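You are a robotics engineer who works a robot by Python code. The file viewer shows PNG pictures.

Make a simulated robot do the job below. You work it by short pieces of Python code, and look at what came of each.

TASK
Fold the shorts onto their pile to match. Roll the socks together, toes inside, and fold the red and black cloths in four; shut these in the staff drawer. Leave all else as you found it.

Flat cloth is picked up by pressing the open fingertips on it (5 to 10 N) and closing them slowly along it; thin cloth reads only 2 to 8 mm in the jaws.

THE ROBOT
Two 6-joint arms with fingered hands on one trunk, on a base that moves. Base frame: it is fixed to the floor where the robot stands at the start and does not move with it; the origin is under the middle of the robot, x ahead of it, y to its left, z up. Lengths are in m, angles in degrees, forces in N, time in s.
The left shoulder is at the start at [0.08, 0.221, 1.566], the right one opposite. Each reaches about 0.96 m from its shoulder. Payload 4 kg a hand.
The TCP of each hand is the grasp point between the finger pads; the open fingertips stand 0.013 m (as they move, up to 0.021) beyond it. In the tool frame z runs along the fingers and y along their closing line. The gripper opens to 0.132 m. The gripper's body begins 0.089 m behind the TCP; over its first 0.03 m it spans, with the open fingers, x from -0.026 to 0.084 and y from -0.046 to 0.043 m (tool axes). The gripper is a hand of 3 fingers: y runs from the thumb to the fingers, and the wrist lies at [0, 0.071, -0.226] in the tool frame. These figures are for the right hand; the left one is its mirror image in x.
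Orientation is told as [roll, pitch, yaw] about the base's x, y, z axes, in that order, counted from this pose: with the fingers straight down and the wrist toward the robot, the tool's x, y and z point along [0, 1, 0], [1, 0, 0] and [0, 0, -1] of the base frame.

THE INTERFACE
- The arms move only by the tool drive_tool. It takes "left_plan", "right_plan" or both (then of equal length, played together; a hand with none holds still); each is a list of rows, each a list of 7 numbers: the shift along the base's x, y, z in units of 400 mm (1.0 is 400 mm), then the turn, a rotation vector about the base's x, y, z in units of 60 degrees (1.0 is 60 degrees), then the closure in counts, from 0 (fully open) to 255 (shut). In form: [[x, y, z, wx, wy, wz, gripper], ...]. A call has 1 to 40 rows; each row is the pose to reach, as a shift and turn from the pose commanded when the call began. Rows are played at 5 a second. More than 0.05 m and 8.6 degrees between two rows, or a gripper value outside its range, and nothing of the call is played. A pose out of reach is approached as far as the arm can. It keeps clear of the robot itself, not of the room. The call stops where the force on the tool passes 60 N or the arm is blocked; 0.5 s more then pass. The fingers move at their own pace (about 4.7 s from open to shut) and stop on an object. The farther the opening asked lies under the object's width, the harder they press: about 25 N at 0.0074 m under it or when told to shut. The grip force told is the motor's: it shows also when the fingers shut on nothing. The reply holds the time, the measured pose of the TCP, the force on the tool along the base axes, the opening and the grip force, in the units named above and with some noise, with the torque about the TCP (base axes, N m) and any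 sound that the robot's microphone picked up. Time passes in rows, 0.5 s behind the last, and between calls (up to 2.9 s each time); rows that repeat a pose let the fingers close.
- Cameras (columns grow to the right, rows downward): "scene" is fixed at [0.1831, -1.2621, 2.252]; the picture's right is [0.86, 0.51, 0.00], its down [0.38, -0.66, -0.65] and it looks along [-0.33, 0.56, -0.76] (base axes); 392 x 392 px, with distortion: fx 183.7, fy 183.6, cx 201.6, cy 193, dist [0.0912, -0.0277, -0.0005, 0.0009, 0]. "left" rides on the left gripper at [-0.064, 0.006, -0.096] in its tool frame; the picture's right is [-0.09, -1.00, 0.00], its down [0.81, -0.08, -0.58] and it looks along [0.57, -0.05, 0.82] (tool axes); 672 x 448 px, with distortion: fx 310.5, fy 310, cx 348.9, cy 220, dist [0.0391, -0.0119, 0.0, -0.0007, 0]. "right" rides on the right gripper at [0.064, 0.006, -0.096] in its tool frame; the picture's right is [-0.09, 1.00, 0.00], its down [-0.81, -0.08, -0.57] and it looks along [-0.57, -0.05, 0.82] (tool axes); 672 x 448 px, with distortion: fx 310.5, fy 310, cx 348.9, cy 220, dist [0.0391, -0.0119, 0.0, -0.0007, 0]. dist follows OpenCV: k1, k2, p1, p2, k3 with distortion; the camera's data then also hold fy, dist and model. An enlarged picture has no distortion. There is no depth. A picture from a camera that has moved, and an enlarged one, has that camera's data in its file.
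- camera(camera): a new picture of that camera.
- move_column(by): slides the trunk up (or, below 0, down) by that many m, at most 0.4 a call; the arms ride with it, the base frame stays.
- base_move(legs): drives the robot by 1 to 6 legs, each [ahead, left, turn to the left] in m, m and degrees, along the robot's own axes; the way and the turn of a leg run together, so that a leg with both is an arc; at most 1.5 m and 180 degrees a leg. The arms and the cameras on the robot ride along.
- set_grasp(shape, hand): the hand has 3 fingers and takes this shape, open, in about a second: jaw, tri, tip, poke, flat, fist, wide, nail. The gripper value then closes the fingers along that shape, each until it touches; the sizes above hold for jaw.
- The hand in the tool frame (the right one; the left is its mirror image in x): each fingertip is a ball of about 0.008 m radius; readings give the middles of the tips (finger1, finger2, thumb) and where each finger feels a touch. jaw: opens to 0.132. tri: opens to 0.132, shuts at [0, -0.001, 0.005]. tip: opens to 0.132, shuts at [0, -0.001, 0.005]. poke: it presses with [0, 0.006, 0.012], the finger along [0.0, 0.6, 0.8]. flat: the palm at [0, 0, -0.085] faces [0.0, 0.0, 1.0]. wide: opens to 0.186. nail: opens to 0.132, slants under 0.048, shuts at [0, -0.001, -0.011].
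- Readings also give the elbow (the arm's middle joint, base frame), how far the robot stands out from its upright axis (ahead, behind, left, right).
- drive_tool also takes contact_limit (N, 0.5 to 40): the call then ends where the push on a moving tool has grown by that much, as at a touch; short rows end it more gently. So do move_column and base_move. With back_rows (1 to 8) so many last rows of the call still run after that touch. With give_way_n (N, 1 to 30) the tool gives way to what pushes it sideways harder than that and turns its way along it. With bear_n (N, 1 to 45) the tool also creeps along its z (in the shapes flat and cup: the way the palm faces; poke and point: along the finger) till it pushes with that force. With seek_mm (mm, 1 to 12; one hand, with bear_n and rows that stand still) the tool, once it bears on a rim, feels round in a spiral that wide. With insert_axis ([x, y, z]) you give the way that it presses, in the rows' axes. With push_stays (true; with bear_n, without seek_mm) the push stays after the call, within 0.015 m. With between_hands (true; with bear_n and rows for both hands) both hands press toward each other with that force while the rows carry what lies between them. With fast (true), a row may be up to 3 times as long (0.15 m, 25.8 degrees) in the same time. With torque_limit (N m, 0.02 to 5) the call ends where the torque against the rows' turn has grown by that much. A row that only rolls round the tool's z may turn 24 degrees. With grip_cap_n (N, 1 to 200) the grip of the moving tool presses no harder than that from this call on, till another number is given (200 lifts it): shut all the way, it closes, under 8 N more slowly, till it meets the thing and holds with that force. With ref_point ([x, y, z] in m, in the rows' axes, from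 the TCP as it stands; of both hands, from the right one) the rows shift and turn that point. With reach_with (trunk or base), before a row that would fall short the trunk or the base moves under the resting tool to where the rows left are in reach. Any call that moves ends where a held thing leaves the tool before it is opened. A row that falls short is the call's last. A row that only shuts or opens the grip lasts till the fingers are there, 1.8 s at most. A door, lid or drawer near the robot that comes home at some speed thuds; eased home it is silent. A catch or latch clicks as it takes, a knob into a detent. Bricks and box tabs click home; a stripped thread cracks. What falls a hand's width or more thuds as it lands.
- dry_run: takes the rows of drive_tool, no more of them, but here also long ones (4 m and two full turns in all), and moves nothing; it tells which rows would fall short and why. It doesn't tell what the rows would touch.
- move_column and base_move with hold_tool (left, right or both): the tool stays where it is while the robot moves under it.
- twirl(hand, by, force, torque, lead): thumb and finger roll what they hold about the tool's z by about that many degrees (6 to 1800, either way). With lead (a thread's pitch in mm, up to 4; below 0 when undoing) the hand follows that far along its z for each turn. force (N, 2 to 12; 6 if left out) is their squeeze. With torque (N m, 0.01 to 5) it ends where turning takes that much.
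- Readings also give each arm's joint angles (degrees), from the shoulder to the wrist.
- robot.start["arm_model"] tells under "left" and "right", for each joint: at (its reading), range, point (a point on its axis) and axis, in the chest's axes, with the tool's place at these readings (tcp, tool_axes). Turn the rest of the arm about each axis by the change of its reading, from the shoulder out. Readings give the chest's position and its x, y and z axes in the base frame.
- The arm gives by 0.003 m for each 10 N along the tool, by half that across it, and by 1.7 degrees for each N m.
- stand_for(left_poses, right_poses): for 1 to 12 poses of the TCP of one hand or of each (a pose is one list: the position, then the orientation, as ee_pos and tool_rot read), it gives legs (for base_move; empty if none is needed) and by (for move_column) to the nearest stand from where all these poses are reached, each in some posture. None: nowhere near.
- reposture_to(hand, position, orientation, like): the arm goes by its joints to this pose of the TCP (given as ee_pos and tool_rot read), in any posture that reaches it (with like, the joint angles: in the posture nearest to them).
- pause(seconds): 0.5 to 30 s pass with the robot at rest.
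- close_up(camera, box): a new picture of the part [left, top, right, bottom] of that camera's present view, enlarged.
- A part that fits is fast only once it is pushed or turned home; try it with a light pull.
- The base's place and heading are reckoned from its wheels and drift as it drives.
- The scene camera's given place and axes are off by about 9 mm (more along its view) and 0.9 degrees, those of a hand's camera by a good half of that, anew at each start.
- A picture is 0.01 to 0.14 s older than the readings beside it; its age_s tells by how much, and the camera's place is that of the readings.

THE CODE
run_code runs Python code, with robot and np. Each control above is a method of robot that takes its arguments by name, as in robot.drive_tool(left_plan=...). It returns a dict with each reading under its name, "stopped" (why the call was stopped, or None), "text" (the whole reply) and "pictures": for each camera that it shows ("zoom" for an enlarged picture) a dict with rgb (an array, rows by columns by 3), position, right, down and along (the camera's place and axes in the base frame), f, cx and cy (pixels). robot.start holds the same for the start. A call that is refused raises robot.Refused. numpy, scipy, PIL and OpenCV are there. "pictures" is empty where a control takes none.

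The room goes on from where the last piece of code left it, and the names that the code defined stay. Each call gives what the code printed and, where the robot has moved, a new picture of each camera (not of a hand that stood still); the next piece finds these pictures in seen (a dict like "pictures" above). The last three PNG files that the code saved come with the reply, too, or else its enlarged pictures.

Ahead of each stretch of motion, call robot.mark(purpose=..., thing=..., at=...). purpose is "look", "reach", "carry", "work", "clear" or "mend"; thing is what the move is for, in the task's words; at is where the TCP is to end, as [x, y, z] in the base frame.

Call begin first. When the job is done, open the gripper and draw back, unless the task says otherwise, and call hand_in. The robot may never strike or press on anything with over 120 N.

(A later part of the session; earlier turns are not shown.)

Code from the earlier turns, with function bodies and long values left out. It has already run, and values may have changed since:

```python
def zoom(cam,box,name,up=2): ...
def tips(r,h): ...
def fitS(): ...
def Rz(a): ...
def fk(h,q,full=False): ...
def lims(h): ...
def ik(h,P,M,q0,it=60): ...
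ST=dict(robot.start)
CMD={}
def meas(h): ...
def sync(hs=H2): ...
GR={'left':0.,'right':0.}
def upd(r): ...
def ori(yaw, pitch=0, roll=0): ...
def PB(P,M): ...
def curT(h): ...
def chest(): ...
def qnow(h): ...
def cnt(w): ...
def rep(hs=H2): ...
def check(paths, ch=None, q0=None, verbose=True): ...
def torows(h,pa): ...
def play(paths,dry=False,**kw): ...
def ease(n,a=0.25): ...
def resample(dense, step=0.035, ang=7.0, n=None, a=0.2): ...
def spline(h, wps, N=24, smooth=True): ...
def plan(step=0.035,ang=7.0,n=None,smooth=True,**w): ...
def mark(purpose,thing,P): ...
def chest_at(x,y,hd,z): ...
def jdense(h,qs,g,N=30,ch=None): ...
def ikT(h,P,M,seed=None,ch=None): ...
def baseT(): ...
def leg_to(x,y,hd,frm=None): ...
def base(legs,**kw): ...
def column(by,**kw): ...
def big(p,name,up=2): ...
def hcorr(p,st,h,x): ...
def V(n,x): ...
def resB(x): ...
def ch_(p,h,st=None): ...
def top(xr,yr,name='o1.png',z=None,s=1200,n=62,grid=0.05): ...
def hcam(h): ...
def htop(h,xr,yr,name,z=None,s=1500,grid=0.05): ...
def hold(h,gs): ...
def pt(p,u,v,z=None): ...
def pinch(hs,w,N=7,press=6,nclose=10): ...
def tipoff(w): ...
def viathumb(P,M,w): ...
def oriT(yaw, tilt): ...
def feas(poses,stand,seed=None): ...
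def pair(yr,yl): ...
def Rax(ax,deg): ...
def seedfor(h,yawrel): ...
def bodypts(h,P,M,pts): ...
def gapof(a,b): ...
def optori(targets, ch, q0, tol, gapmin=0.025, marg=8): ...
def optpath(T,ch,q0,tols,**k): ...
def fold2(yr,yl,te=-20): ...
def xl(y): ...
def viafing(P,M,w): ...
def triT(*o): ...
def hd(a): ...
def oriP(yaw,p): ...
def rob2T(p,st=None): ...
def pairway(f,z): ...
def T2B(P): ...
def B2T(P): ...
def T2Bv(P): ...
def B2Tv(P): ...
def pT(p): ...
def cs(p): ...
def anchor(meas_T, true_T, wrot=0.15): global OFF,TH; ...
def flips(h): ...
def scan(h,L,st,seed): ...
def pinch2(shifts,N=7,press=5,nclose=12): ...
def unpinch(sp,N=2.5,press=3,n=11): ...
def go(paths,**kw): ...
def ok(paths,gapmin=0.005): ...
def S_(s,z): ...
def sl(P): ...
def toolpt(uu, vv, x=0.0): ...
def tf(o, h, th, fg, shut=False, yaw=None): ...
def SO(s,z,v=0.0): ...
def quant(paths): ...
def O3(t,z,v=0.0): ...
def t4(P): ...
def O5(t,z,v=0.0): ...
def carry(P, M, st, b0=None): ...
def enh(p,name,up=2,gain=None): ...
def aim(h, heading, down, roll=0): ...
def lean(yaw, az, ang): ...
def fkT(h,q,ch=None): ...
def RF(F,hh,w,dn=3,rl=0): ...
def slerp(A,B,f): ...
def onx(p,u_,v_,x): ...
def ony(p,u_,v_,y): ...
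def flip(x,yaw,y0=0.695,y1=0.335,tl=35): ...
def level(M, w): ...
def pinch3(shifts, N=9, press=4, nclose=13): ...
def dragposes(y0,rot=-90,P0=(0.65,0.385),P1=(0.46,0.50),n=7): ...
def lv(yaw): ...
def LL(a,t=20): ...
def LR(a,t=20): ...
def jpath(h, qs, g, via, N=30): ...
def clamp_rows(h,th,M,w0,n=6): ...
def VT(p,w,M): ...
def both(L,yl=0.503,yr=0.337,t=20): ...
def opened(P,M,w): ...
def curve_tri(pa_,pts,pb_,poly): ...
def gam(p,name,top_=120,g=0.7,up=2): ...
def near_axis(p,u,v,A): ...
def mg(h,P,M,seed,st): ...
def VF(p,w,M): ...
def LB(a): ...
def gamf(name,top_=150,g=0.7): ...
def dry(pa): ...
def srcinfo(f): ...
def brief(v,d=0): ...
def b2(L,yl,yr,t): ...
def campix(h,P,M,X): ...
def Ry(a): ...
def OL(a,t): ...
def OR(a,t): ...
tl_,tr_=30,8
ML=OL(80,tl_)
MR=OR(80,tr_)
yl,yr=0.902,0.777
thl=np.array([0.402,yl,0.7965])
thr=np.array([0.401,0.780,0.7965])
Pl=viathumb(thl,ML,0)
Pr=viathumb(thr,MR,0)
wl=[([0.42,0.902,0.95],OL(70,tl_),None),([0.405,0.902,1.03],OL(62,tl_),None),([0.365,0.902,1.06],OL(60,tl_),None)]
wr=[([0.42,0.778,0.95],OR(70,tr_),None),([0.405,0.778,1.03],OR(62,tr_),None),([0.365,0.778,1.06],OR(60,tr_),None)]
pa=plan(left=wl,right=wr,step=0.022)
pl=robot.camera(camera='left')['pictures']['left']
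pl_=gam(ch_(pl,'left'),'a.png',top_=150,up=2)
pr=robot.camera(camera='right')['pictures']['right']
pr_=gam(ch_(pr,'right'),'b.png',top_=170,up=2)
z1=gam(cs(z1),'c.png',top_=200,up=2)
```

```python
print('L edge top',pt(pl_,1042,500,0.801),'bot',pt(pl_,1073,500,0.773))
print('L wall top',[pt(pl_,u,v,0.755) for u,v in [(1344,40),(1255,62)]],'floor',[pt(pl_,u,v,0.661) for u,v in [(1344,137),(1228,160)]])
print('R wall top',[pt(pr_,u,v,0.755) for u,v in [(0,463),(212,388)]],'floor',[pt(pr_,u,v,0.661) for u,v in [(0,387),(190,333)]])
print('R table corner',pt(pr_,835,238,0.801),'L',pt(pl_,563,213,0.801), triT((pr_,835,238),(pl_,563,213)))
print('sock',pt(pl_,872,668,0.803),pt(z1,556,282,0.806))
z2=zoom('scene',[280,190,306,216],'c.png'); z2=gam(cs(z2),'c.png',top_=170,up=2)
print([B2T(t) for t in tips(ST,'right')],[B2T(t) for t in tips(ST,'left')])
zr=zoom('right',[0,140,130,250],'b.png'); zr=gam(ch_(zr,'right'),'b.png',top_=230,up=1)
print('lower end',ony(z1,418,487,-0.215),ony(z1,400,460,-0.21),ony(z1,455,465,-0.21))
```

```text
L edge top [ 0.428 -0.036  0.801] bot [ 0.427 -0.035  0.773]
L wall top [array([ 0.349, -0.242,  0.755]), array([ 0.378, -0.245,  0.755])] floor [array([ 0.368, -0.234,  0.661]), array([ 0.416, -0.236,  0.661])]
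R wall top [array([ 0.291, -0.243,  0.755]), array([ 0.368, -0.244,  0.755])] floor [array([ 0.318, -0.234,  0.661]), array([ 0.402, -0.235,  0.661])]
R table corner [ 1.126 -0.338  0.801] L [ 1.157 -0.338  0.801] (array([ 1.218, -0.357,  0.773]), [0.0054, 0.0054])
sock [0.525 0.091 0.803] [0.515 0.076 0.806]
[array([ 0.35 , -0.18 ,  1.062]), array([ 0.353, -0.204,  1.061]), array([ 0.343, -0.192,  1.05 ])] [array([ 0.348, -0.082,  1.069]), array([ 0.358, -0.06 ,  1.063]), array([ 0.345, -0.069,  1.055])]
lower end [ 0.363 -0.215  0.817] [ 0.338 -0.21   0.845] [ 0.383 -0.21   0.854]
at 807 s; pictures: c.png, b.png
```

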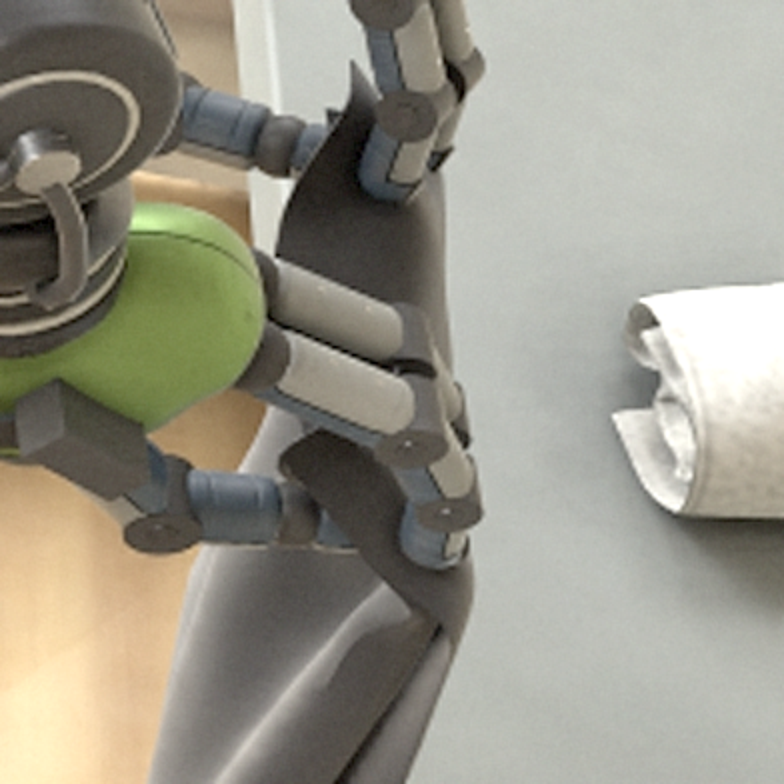

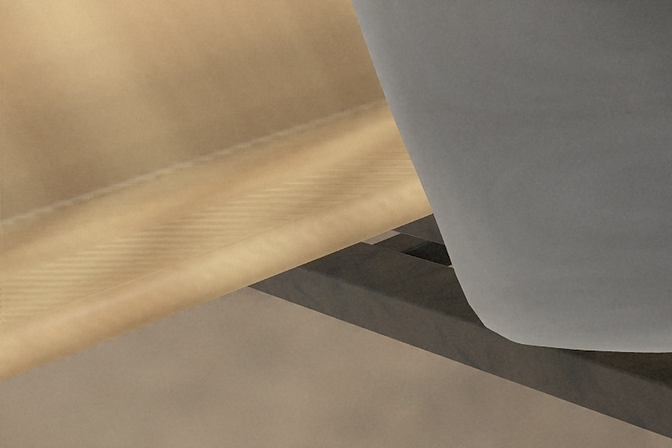

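```python
print('scene finger',pt(z2,432,548,1.061))
yl,yr=-0.067,-0.191
def WP(L): return [([x,yl,z],OL(a,tl_),None) for x,z,a in L],[([x,yr,z],OR(a,tr_),None) for x,z,a in L]
wl,wr=WP([(0.364,1.0,58),(0.372,0.94,55),(0.380,0.892,52),(0.350,0.858,47),(0.292,0.80,37),(0.25,0.752,27)])
pa=plan(left=wl,right=wr,step=0.016); check(pa); assert dry(pa)
mark('carry','black cloth',[0.21,yr,0.686]); go(pa); rep()
pl=robot.camera(camera='left')['pictures']['left']; pl_=gam(ch_(pl,'left'),'a.png',top_=170,up=1)
pr=robot.camera(camera='right')['pictures']['right']; pr_=gam(ch_(pr,'right'),'b.png',top_=170,up=1)
z1=zoom('scene',[246,196,300,250],'c.png'); z1=gam(cs(z1),'c.png',top_=200,up=2)
```

```text
scene finger [ 0.345 -0.218  1.061]
left n 28 maxerr 0.0001 bad [] margin [ 97.  65.  26. 138.  14. 161.] maxdq 3 wall 0.401 low 0.747 qend [-10.  -0.  79.  26. -90.  -7.]
right n 28 maxerr 0.0001 bad [] margin [ 88.  65.  23. 155.  11. 160.] maxdq 3 wall 0.397 low 0.752 qend [-17.  -0.  83.   9. -94.  10.]
 arm gap 0.029
t 812.8 stopped: None base [-0.1722, -0.1361, 13.6] chest z 1.4401
  left T [ 0.25  -0.068  0.752] rot [-30.0, -27.3, 15.6] F [1.3, -1.6, 0.6] open 0.0096 gf 24.4 q [-10.5  -1.1  79.6  25.6 -89.7  -7.1]
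  right T [ 0.25  -0.192  0.752] rot [8.0, -27.0, 15.4] F [0.6, 0.8, 1.0] open 0.0 gf 24.7 q [-17.2  -1.   83.9   9.4 -93.9  10.6]
at 813 s; pictures: scene, right, left, a.png, b.png, c.png
```

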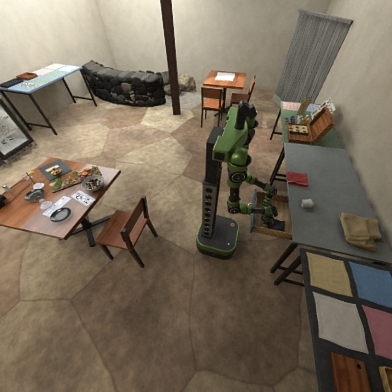

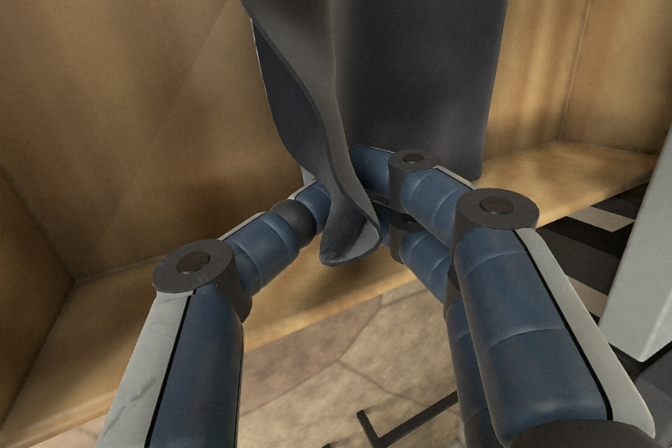

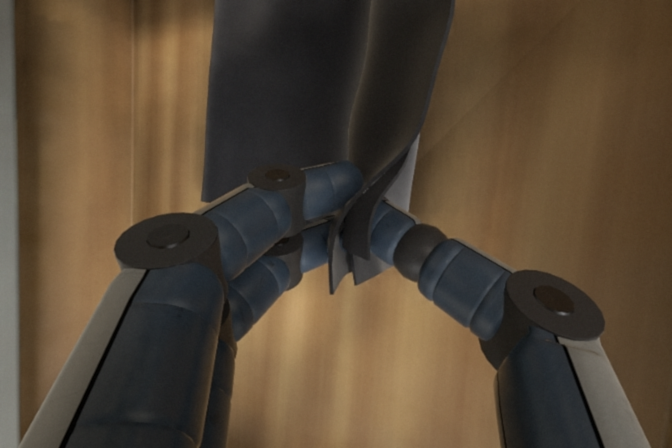

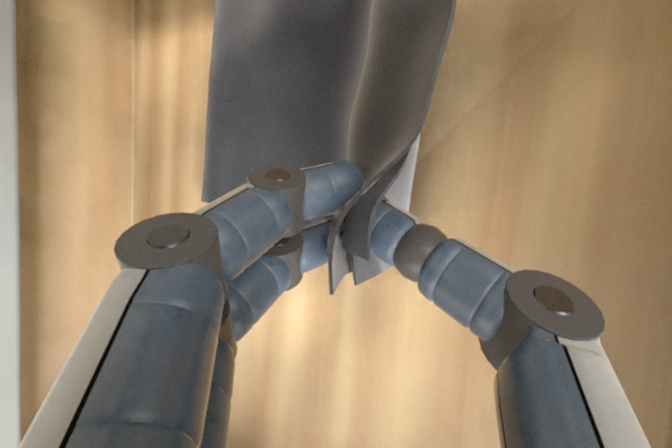

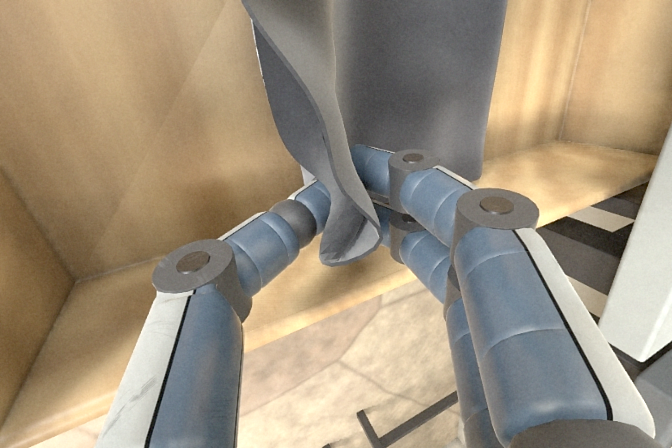

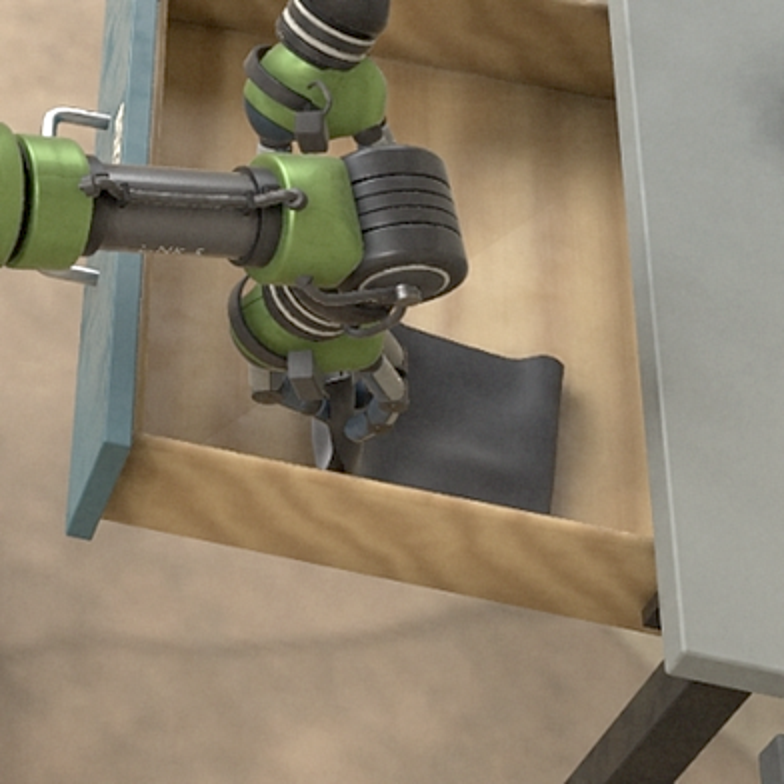

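```python
print('front corner floor',pt(pr_,76,281,0.661),pt(pr_,0,168,0.661),'back',pt(pr_,558,141,0.661),'side floor',pt(pr_,160,258,0.661))
print('wall top outer',[pt(pr_,u,v,0.755) for u,v in [(245,350),(420,278),(545,222)]],'front top',pt(pr_,0,425,0.755))
print('fold R',pt(pr_,478,178,0.672),'fold L',pt(pl_,203,200,0.672),pt(pl_,216,0,0.672),'scene',pt(z1,562,362,0.675),pt(z1,551,510,0.675))
print('touch',pt(pl_,410,205,0.665),pt(pr_,303,180,0.665),'table corner',pt(pr_,645,360,0.801))
def handpts(h,P,M,w):
    s=-1 if h=='left' else 1
    pts=[[x,y,z] for x in (-0.022,0.022) for y,z in ((-0.05-w*0.3,-0.055),(-0.046,-0.09),(-0.05,-0.12),(0.05+w*0.3,-0.06))]+[[x,y,z] for x in (-0.03,0.03) for y,z in ((-0.046,-0.1),(0.046,-0.1))]
    return np.array([np.array(P)+M@np.array(p) for p in pts])
print(handpts('right',[0.205,yr,0.686],OR(16,tr_),0.0))
```

```text
front corner floor [ 0.122 -0.239  0.661] [ 0.121 -0.175  0.661] back [ 0.518 -0.237  0.661] side floor [ 0.163 -0.24   0.661]
wall top outer [array([ 0.196, -0.243,  0.755]), array([ 0.28 , -0.244,  0.755]), array([ 0.369, -0.24 ,  0.755])] front top [ 0.128 -0.232  0.755]
fold R [ 0.404 -0.244  0.672] fold L [ 0.418 -0.06   0.672] [ 0.411 -0.21   0.672] scene [ 0.407 -0.07   0.675] [ 0.394 -0.191  0.675]
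touch [ 0.251 -0.072  0.665] [ 0.255 -0.212  0.665] table corner [ 0.429 -0.344  0.801]
[[ 0.143 -0.22   0.722]
 [ 0.137 -0.225  0.756]
 [ 0.125 -0.229  0.784]
 [ 0.238 -0.221  0.754]
 [ 0.141 -0.177  0.728]
 [ 0.135 -0.182  0.762]
 [ 0.123 -0.186  0.789]
 [ 0.236 -0.178  0.76 ]
 [ 0.135 -0.235  0.764]
 [ 0.223 -0.235  0.79 ]
 [ 0.132 -0.175  0.773]
 [ 0.221 -0.175  0.798]]
at 813 s; pictures: none, as the robot has not moved
```

```python
yl,yr=-0.063,-0.187
wl,wr=WP([(0.22,0.718,17),(0.199,0.684,9)])
pa=plan(left=wl,right=wr,step=0.012); check(pa); assert dry(pa)
go(pa,contact_limit=6); rep()
pl=robot.camera(camera='left')['pictures']['left']; pl_=gam(ch_(pl,'left'),'a.png',top_=150,up=2)
pr=robot.camera(camera='right')['pictures']['right']; pr_=gam(ch_(pr,'right'),'b.png',top_=150,up=2)
z1=zoom('scene',[246,200,292,246],'c.png'); z1=gam(cs(z1),'c.png',top_=200,up=2)
```

```text
left n 9 maxerr 0.0000 bad [] margin [ 97.  66.  55. 135.  21. 164.] maxdq 4 wall 0.298 low 0.698 qend [ -9.   7.  57.  29. -94.  -8.]
right n 9 maxerr 0.0000 bad [] margin [ 89.  66.  60. 150.  17. 161.] maxdq 4 wall 0.294 low 0.703 qend [-17.   7.  62.  14. -98.  10.]
 arm gap 0.029
t 817.2 stopped: None base [-0.1722, -0.1361, 13.6] chest z 1.4401
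  left T [ 0.198 -0.064  0.684] rot [-30.1, -9.0, 15.5] F [0.1, -0.5, 1.2] open 0.0095 gf 24.9 q [ -9.4   6.5  57.6  28.8 -94.   -7.6]
  right T [ 0.199 -0.188  0.685] rot [7.9, -9.1, 15.2] F [1.7, 1.1, 3.9] open 0.0 gf 25.2 q [-17.    6.6  63.2  13.9 -98.3  10.4]
at 818 s; pictures: scene, right, left, a.png, b.png, c.png
```

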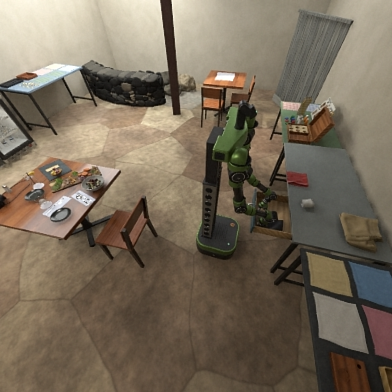

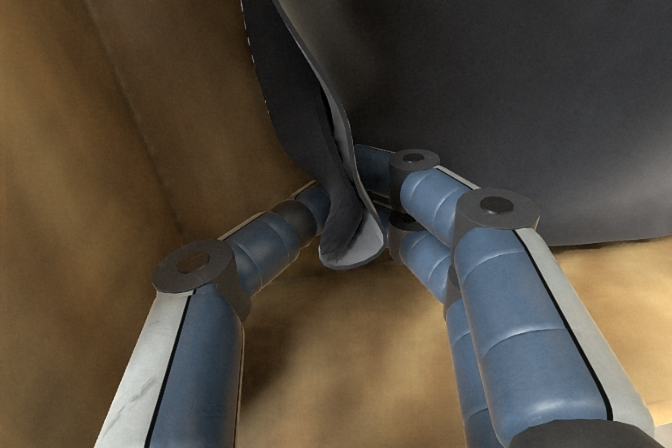

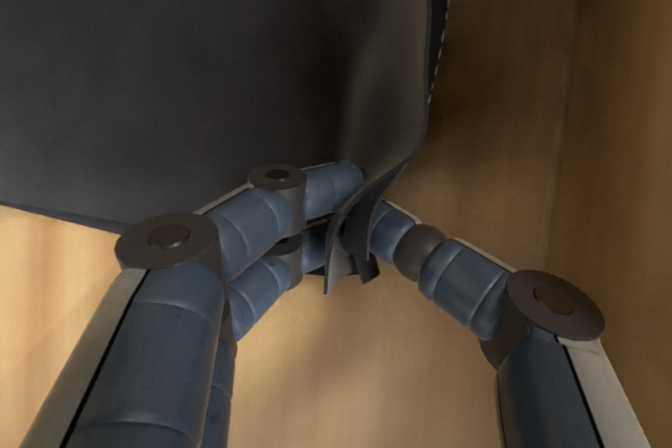

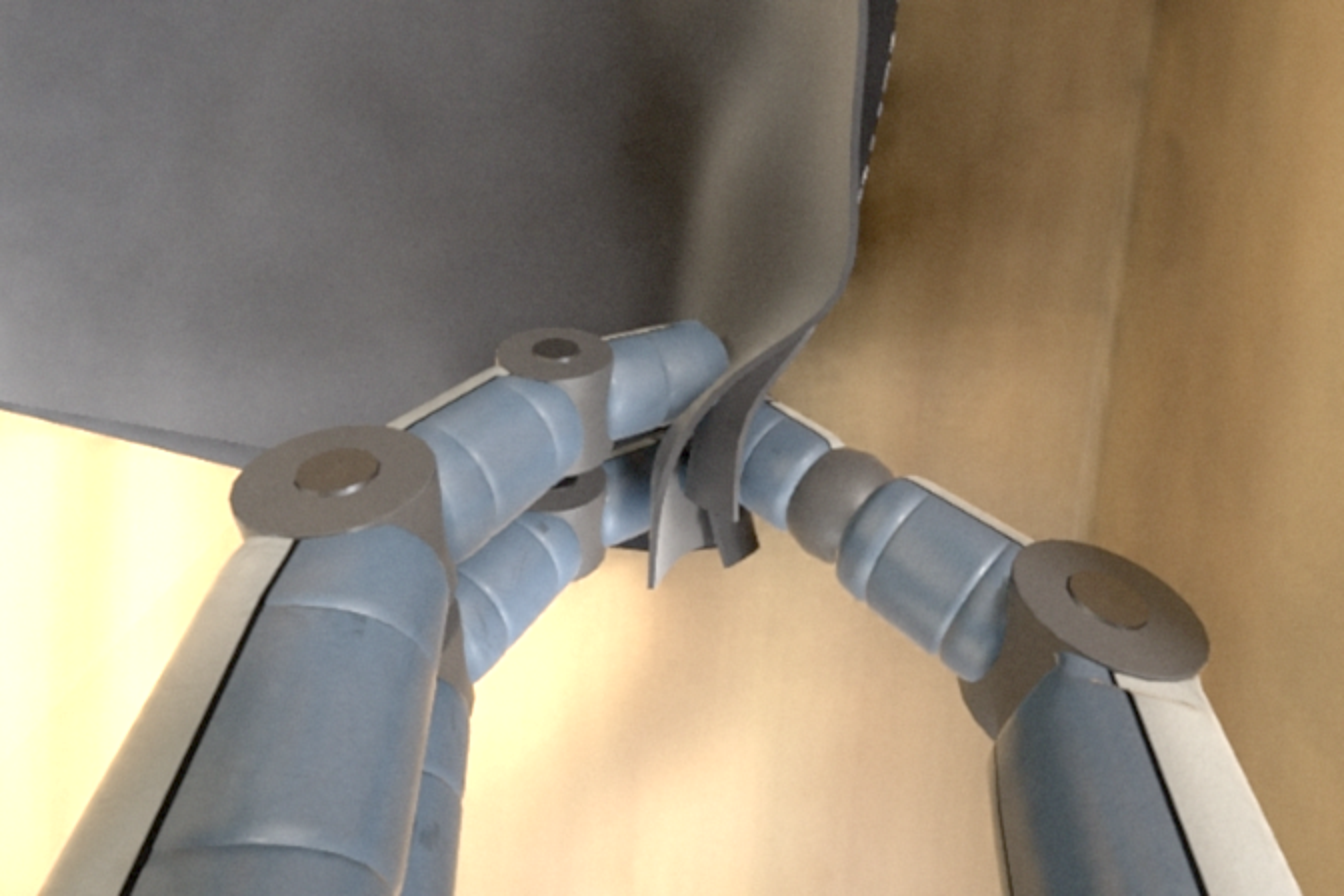

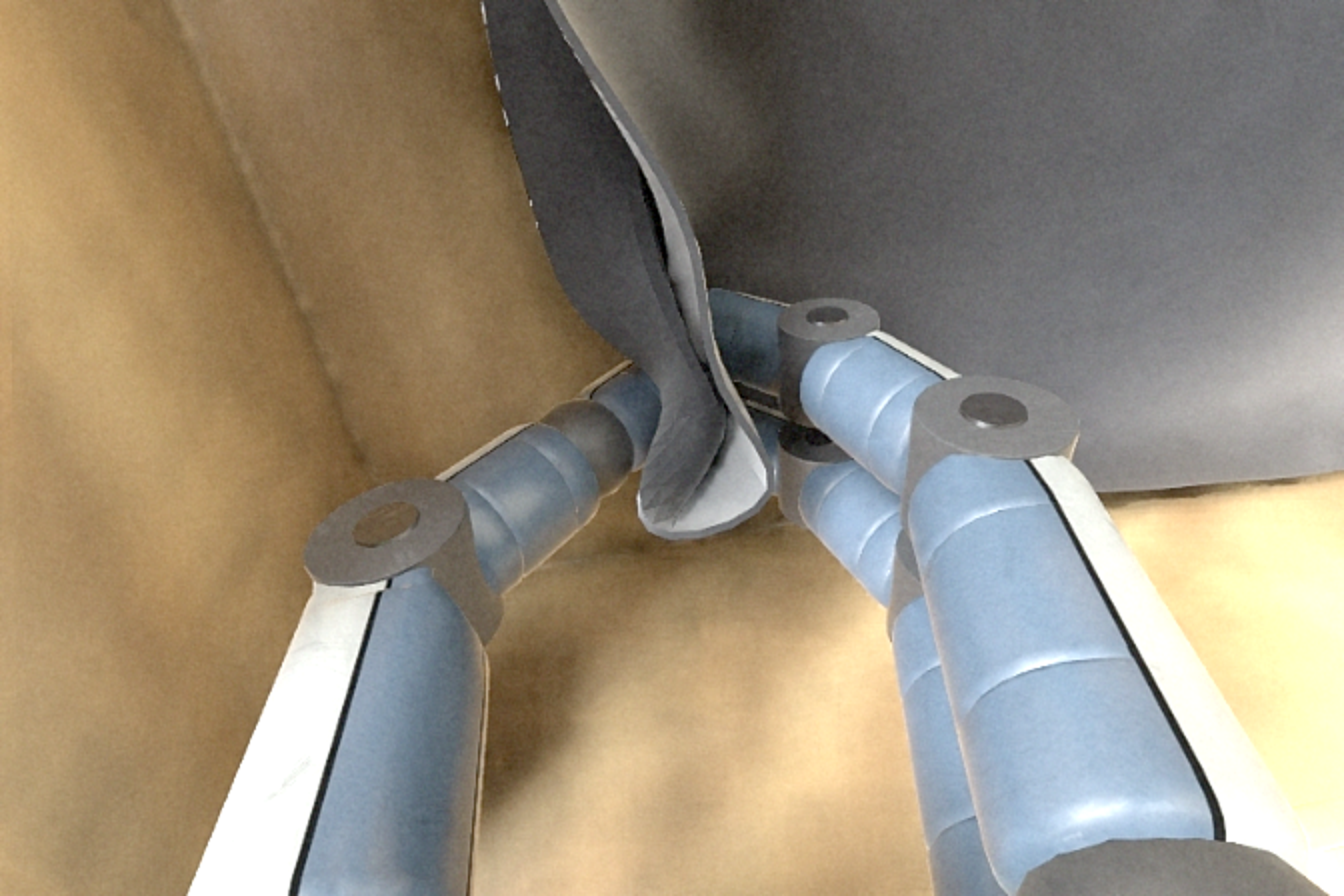

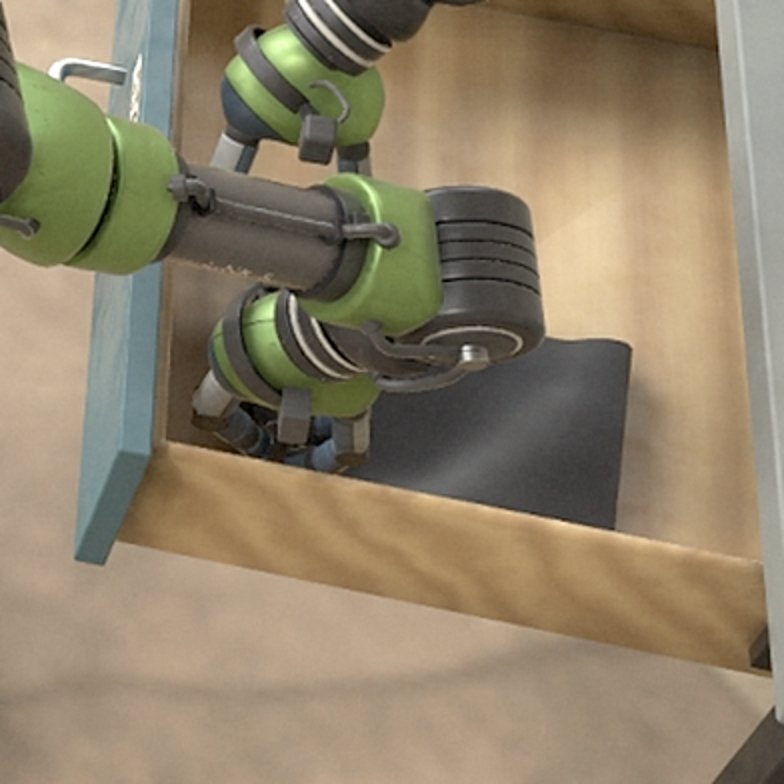

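```python
Pl=B2T(CMD['left'][0]); Pr=B2T(CMD['right'][0])
mark('clear','black cloth',[0.24,yr,0.86])
wl=[(Pl+[-0.001,0,0.001],OL(9,tl_),cnt(0.02)),(Pl+[-0.002,0,0.003],OL(8,tl_),cnt(0.034))]
wr=[(Pr+[-0.001,0,0.002],OR(9,tr_),cnt(0.016)),(Pr+[-0.002,0,0.004],OR(8,tr_),cnt(0.03))]
pa=plan(left=wl,right=wr,n=5); 
pa={h:v+[v[-1]]*2 for h,v in pa.items()}
go(quant(pa)); rep()
wl=[(Pl+[-0.002,0.002,0.03],OL(9,tl_),cnt(0.036)),(Pl+[0.008,0.006,0.085],OL(18,tl_),cnt(0.046)),([0.245,-0.045,0.855],OL(40,26),cnt(0.06))]
wr=[(Pr+[-0.002,0.0,0.03],OR(9,tr_),cnt(0.034)),(Pr+[0.008,0.001,0.085],OR(18,tr_),cnt(0.046)),([0.245,-0.19,0.855],OR(40,12),cnt(0.06))]
pa=quant(plan(left=wl,right=wr,step=0.016)); check(pa); assert dry(pa)
go(pa); rep()
pl=robot.camera(camera='left')['pictures']['left']; pl_=gam(ch_(pl,'left'),'a.png',top_=150,up=2)
pr=robot.camera(camera='right')['pictures']['right']; pr_=gam(ch_(pr,'right'),'b.png',top_=150,up=2)
z1=zoom('scene',[246,200,292,246],'c.png'); z1=gam(cs(z1),'c.png',top_=200,up=2)
```

```text
t 820.0 stopped: None base [-0.1722, -0.1361, 13.6] chest z 1.4401
  left T [ 0.196 -0.064  0.687] rot [-29.7, -8.2, 15.4] F [-0.1, -1.4, -0.1] open 0.0331 gf 0.0 q [ -9.4   6.4  58.5  28.8 -95.3  -6.7]
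  right T [ 0.196 -0.188  0.688] rot [8.0, -7.8, 15.2] F [0.6, 0.2, 0.4] open 0.0302 gf 0.0 q [-16.8   6.8  63.2  14.2 -99.8  10.4]
left n 14 maxerr 0.0001 bad [] margin [ 96.  54.  41. 135.  14. 165.] maxdq 5 wall 0.299 low 0.708 qend [-11. -12. 106.  20. -93.  -3.]
right n 14 maxerr 0.0001 bad [] margin [ 89.  55.  39. 150.  10. 159.] maxdq 5 wall 0.295 low 0.714 qend [-17. -11. 108.   9. -95.   9.]
 arm gap 0.030
t 823.3 stopped: None base [-0.1722, -0.1361, 13.6] chest z 1.4401
  left T [ 0.245 -0.046  0.855] rot [-25.7, -40.0, 15.2] F [1.9, -1.1, -1.1] open 0.0593 gf 0.0 q [-11.2 -11.8 106.7  19.6 -93.   -2.4]
  right T [ 0.245 -0.191  0.855] rot [12.1, -40.0, 15.4] F [0.3, 0.6, 0.2] open 0.0594 gf 0.0 q [-17.1 -10.9 108.2   9.1 -95.3   8.4]
at 823 s; pictures: scene, right, left, a.png, b.png, c.png
```

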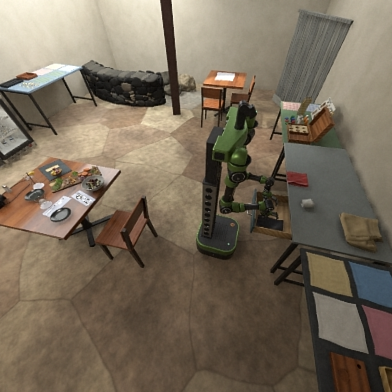

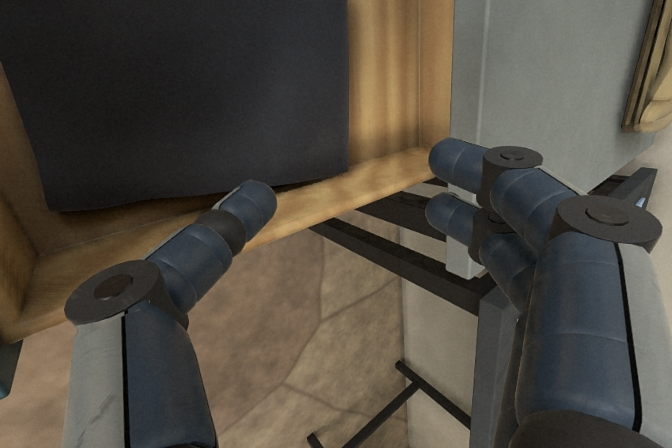

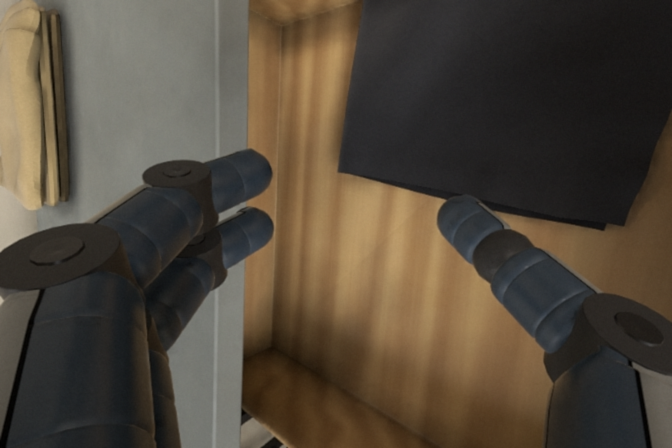

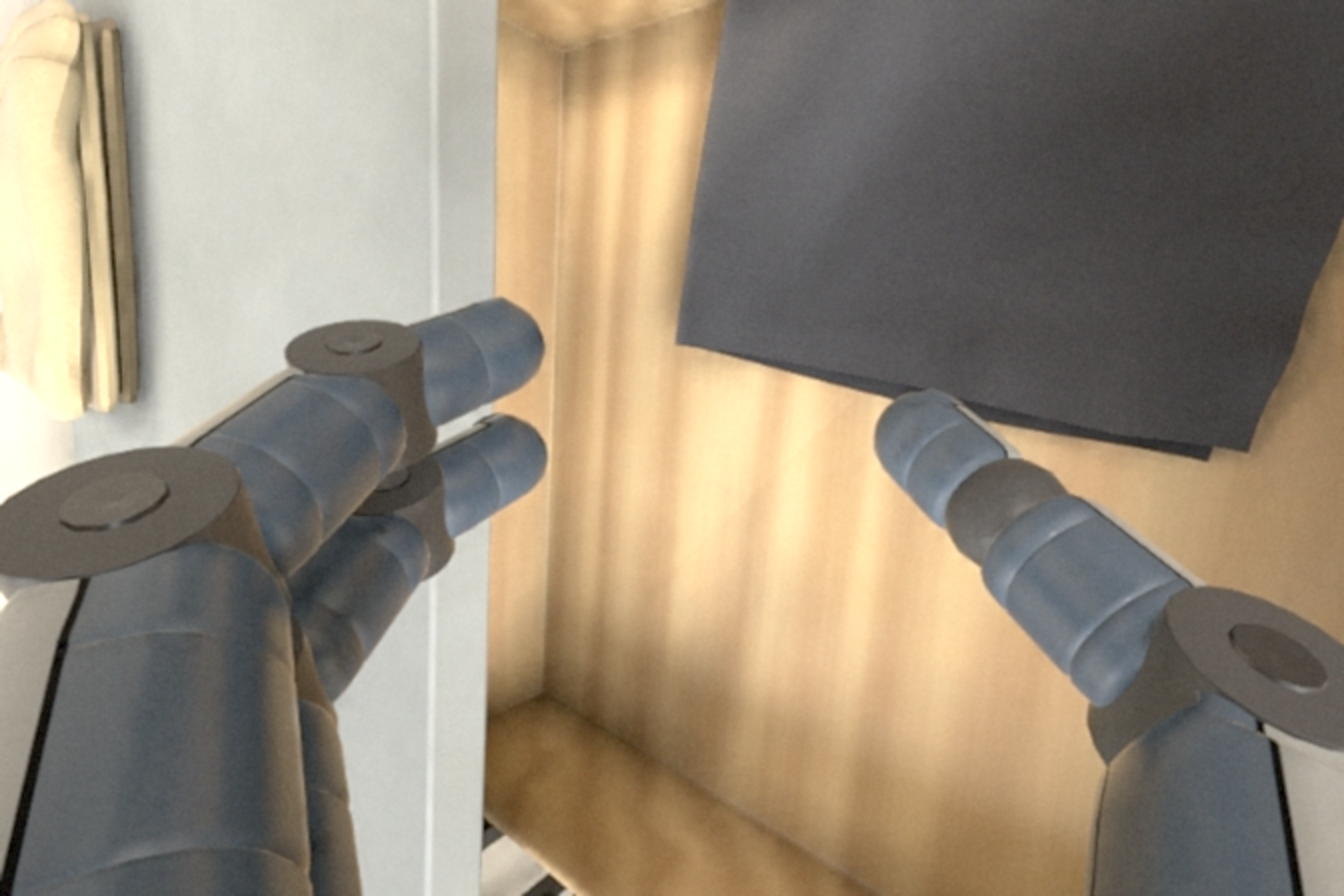

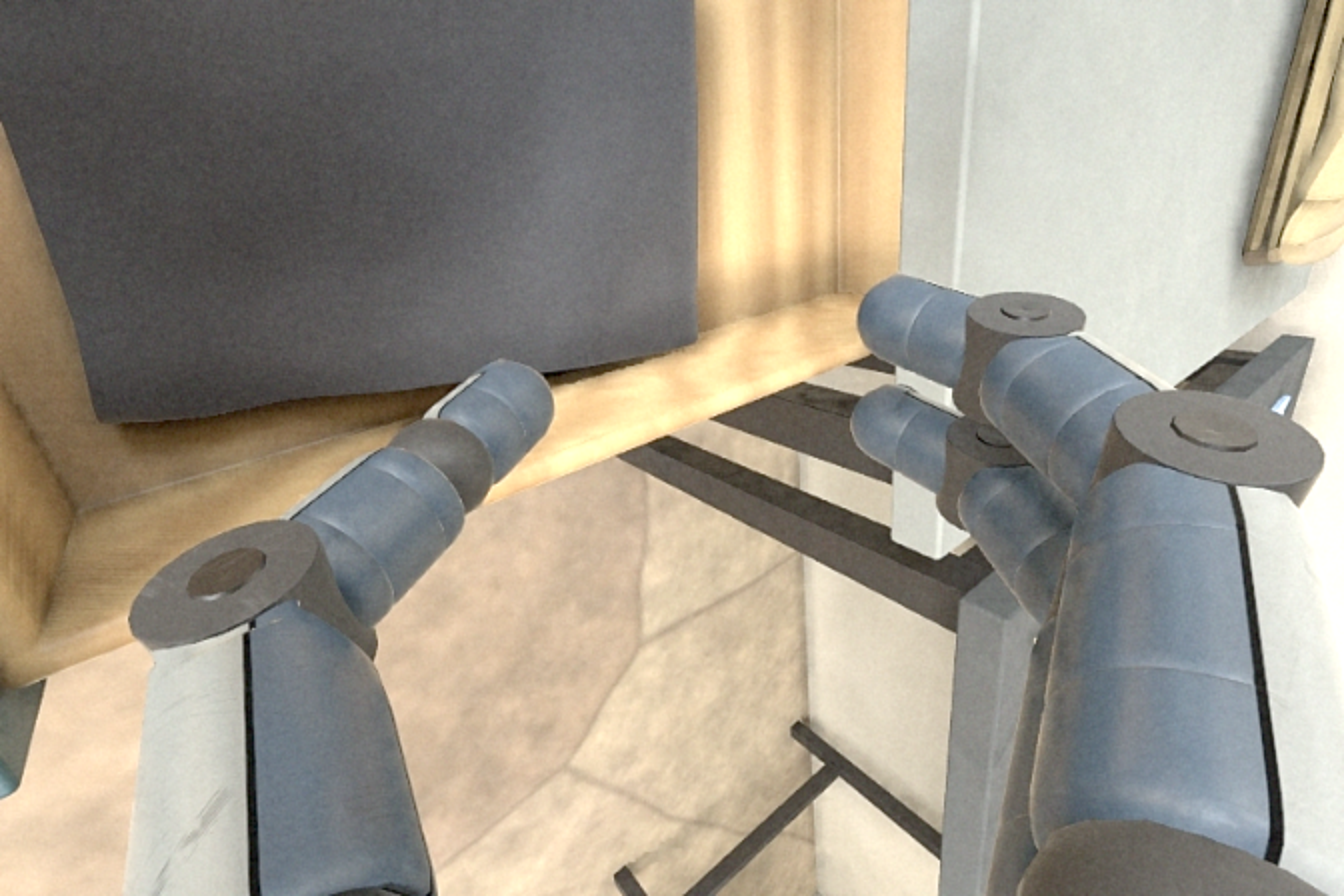

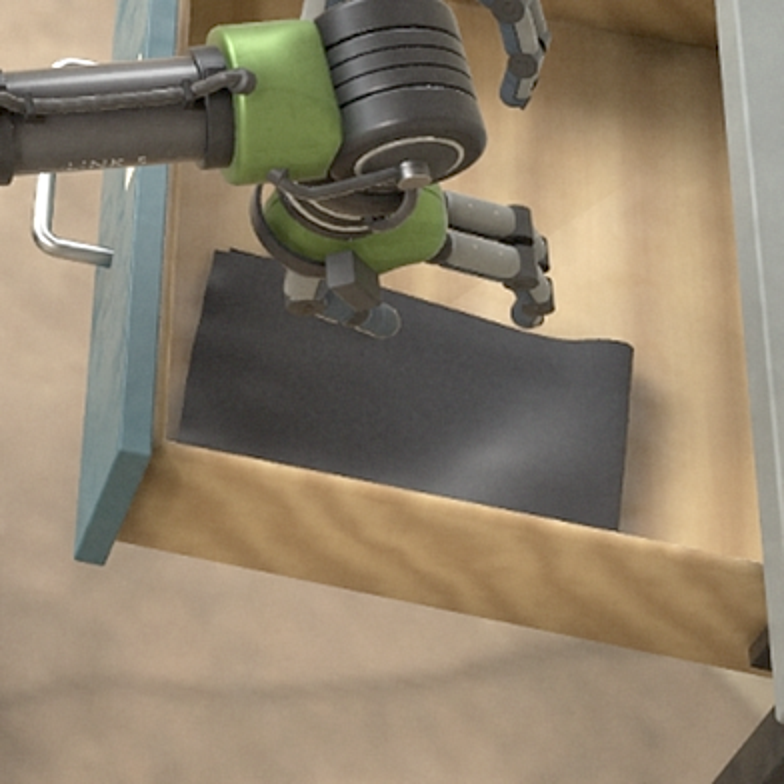

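```python
print('black',[pt(pl_,u,v,z) for u,v,z in [(678,344,0.675),(1248,451,0.668),(1207,460,0.663)]],[pt(pr_,u,v,z) for u,v,z in [(100,420,0.675),(697,342,0.68)]])
print('drawer back left',pt(pl_,545,695,0.661),'back right',pt(pl_,564,52,0.661),'left floor',pt(pl_,870,895,0.661),'edge',pt(pl_,432,500,0.801))
top((0.48,0.66),(-0.01,0.17),'a.png',s=3500,z=0.826,grid=0.02)
z3=zoom('scene',[296,192,320,216],'b.png')
Mp=lean(-73,17,35); Mq=lean(-90,0,35); print(Mp,Mq)
Ls=[([0.50,0.065,0.92],Mp),([0.566,0.083,0.821],Mp),([0.52,0.075,0.90],Mp),([0.35,0.08,0.85],Mq),([0.35,0.08,0.72],Mq),([0.432,0.075,0.681],Mq)]
for chz in (1.44,1.38):
  for bx,by in ((-0.14,-0.09),(-0.1,-0.09),(-0.06,-0.09),(-0.1,0.0),(-0.1,0.08)):
    st=(bx,by,0,chz); print(st,scan('left',Ls,st,qnow('left')),mg('left',*Ls[1],qnow('left'),st)[1],mg('left',*Ls[-1],qnow('left'),st)[1])
```

```text
black [array([ 0.402, -0.059,  0.675]), array([ 0.161, -0.04 ,  0.668]), array([ 0.171, -0.035,  0.663])] [array([ 0.139, -0.208,  0.675]), array([ 0.377, -0.235,  0.68 ])]
drawer back left [0.515 0.206 0.661] back right [ 0.523 -0.234  0.661] left floor [0.264 0.204 0.661] edge [0.43  0.016 0.801]
[[ 0.783  0.292  0.549]
 [ 0.239 -0.956  0.168]
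 [ 0.574 -0.    -0.819]] [[ 0.819  0.     0.574]
 [ 0.    -1.     0.   ]
 [ 0.574  0.    -0.819]]
(-0.14, -0.09, 0, 1.44) [17, 36, 21, 32, 46, 42] [-16.  32.  40. -53. -78. -30.] [-19.  13.  44. -61. -59. -23.]
(-0.1, -0.09, 0, 1.44) [14, 32, 18, 30, 44, 52] [-17.  23.  56. -52. -83. -34.] [-21.   5.  54. -59. -62. -25.]
(-0.06, -0.09, 0, 1.44) [12, 28, 16, 28, 41, 50] [-19.  16.  67. -51. -86. -36.] [-24.  -1.  62. -58. -65. -25.]
(-0.1, 0.0, 0, 1.44) [8, 28, 13, 18, 33, 41] [-27.  31.  42. -50. -87. -24.] [-34.  14.  43. -56. -69. -16.]
(-0.1, 0.08, 0, 1.44) [5, -6, -598, -513, -651, -684] [-34.  51.   5. -49. -80.  -7.] [-42.  31.  13. -56. -67.  -1.]
(-0.14, -0.09, 0, 1.38) [11, 28, 15, 26, 40, 48] [-16.  28.  58. -51. -87. -40.] [-19.   6.  66. -55. -67. -37.]
(-0.1, -0.09, 0, 1.38) [8, 24, 12, 24, 38, 46] [-17.  21.  70. -51. -90. -43.] [-21.  -1.  73. -54. -69. -37.]
(-0.06, -0.09, 0, 1.38) [6, 21, 10, 22, 35, 43] [-19.  14.  79. -51. -93. -44.] [-24.  -6.  79. -54. -71. -35.]
(-0.1, 0.0, 0, 1.38) [2, 19, 7, 12, 26, 37] [-27.  27.  60. -50. -95. -34.] [-34.   6.  65. -53. -78. -28.]
(-0.1, 0.08, 0, 1.38) [-1, 18, 3, 5, 19, 32] [-34.  36.  44. -49. -96. -25.] [-42.  16.  52. -51. -82. -20.]
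at 823 s; pictures: a.png, b.png
```

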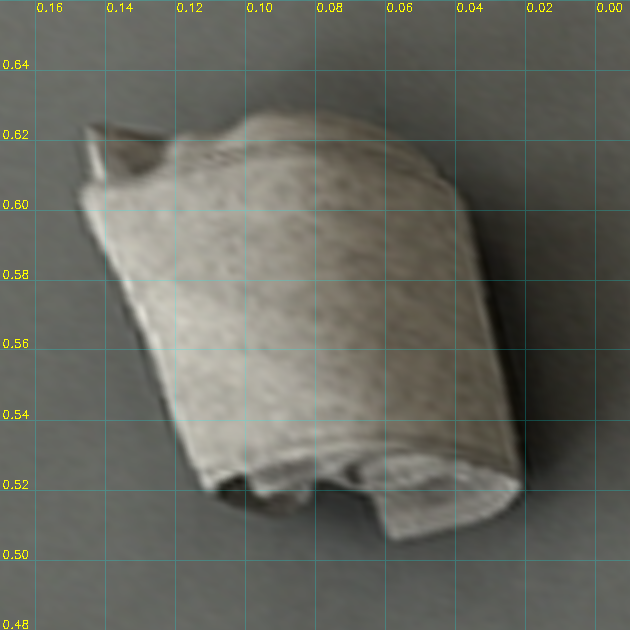

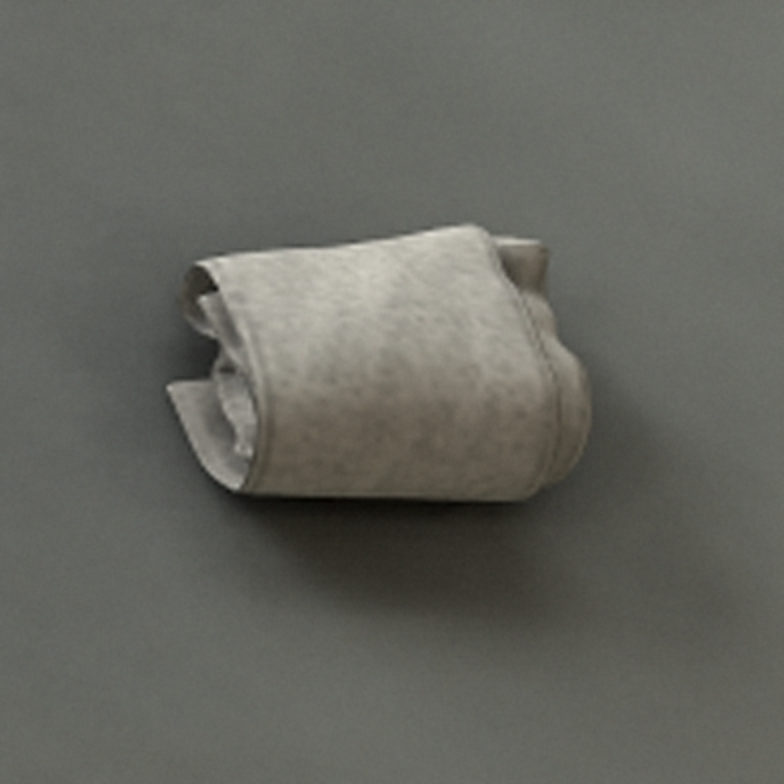

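```python
mark('reach','socks',[0.53,0.08,0.89])
base([leg_to(-0.12,-0.09,0)]); rep()
Mp=lean(-74,16,35)
Pup=np.array([0.577,0.092,0.821])-0.085*Mp[:,2]
qL=ikT('left',Pup,Mp,qnow('left'))
P0=curT('left')[0]
dl=jpath('left',[qL],cnt(0.125),[P0+[0.06,0.07,0.055],Pup])
pa=quant(resample({'left':dl},step=0.03,ang=7.5)); check(pa); ok(pa); print(dry(pa))
print([np.round(B2T(x[0]),3).tolist() for x in pa['left'][::2]])
check({'left':pa['left'],'right':[CMD['right'][:2]+(GR['right'],) if isinstance(CMD['right'],tuple) else (CMD['right'][0],CMD['right'][1],GR['right'])]*len(pa['left'])});
```

```text
base T [-0.123 -0.098 -0.038] None
t 825.4 stopped: None base [-0.0831, -0.1169, 15.4] chest z 1.4401
  left T [ 0.335 -0.029  0.855] rot [-25.7, -40.0, 17.0] F [2.2, -1.9, -0.6] open 0.0593 gf 0.0 q [-11.2 -11.8 106.7  19.6 -93.   -2.4]
  right T [ 0.339 -0.174  0.855] rot [12.1, -40.0, 17.3] F [0.8, 0.5, 0.1] open 0.0595 gf 0.0 q [-17.1 -10.9 108.1   9.1 -95.3   8.4]
left n 14 maxerr 0.0000 bad [] margin [ 89.  55.  35. 113.  10. 127.] maxdq 7 wall 0.545 low 0.844 qend [-18.  18.  75. -51. -92. -45.]
True
[[0.337, -0.023, 0.861], [0.349, 0.001, 0.885], [0.37, 0.023, 0.903], [0.395, 0.042, 0.91], [0.429, 0.056, 0.909], [0.473, 0.069, 0.904], [0.519, 0.077, 0.894]]
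left n 14 maxerr 0.0000 bad [] margin [ 89.  55.  35. 113.  10. 127.] maxdq 7 wall 0.545 low 0.844 qend [-18.  18.  75. -51. -92. -45.]
right n 14 maxerr 0.0000 bad [] margin [ 90.  56.  39. 155.  20. 164.] maxdq 0 wall 0.371 low 0.840 qend [-17. -10. 108.   9. -95.   8.]
 arm gap 0.053
at 825 s; pictures: scene, right, left
```

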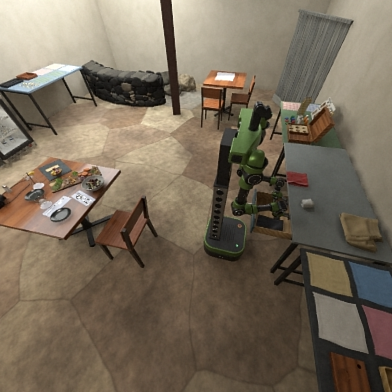

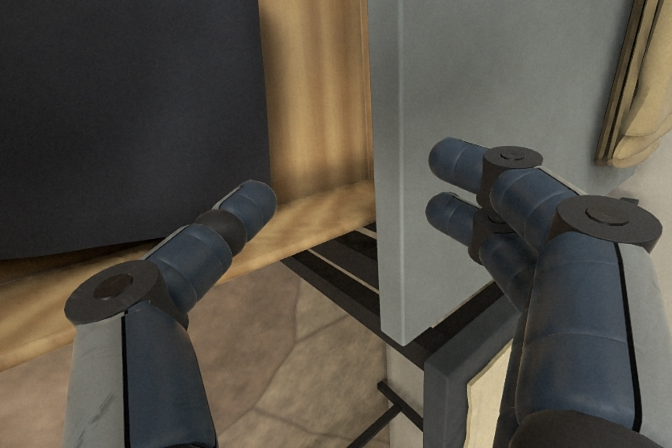

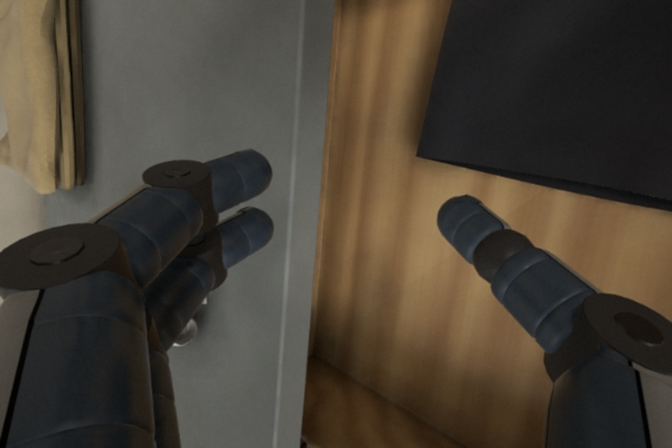

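```python
go(pa); rep(('left',))
pl=robot.camera(camera='left')['pictures']['left']; pl_=gam(ch_(pl,'left'),'a.png',top_=210,up=2)
z3=zoom('scene',[286,180,326,220],'b.png'); z3=gam(cs(z3),'b.png',top_=210,up=2)
print([B2T(t) for t in tips(ST,'left')])
```

```text
t 828.8 stopped: None base [-0.0831, -0.1168, 15.4] chest z 1.4401
  left T [0.53  0.078 0.89 ] rot [34.7, -0.1, -58.8] F [2.5, -1.5, -1.3] open 0.1265 gf 0.0 q [-17.9  17.2  76.4 -51.  -91.9 -45.8]
[array([0.542, 0.008, 0.879]), array([0.561, 0.014, 0.894]), array([0.513, 0.148, 0.886])]
at 829 s; pictures: scene, left, a.png, b.png
```

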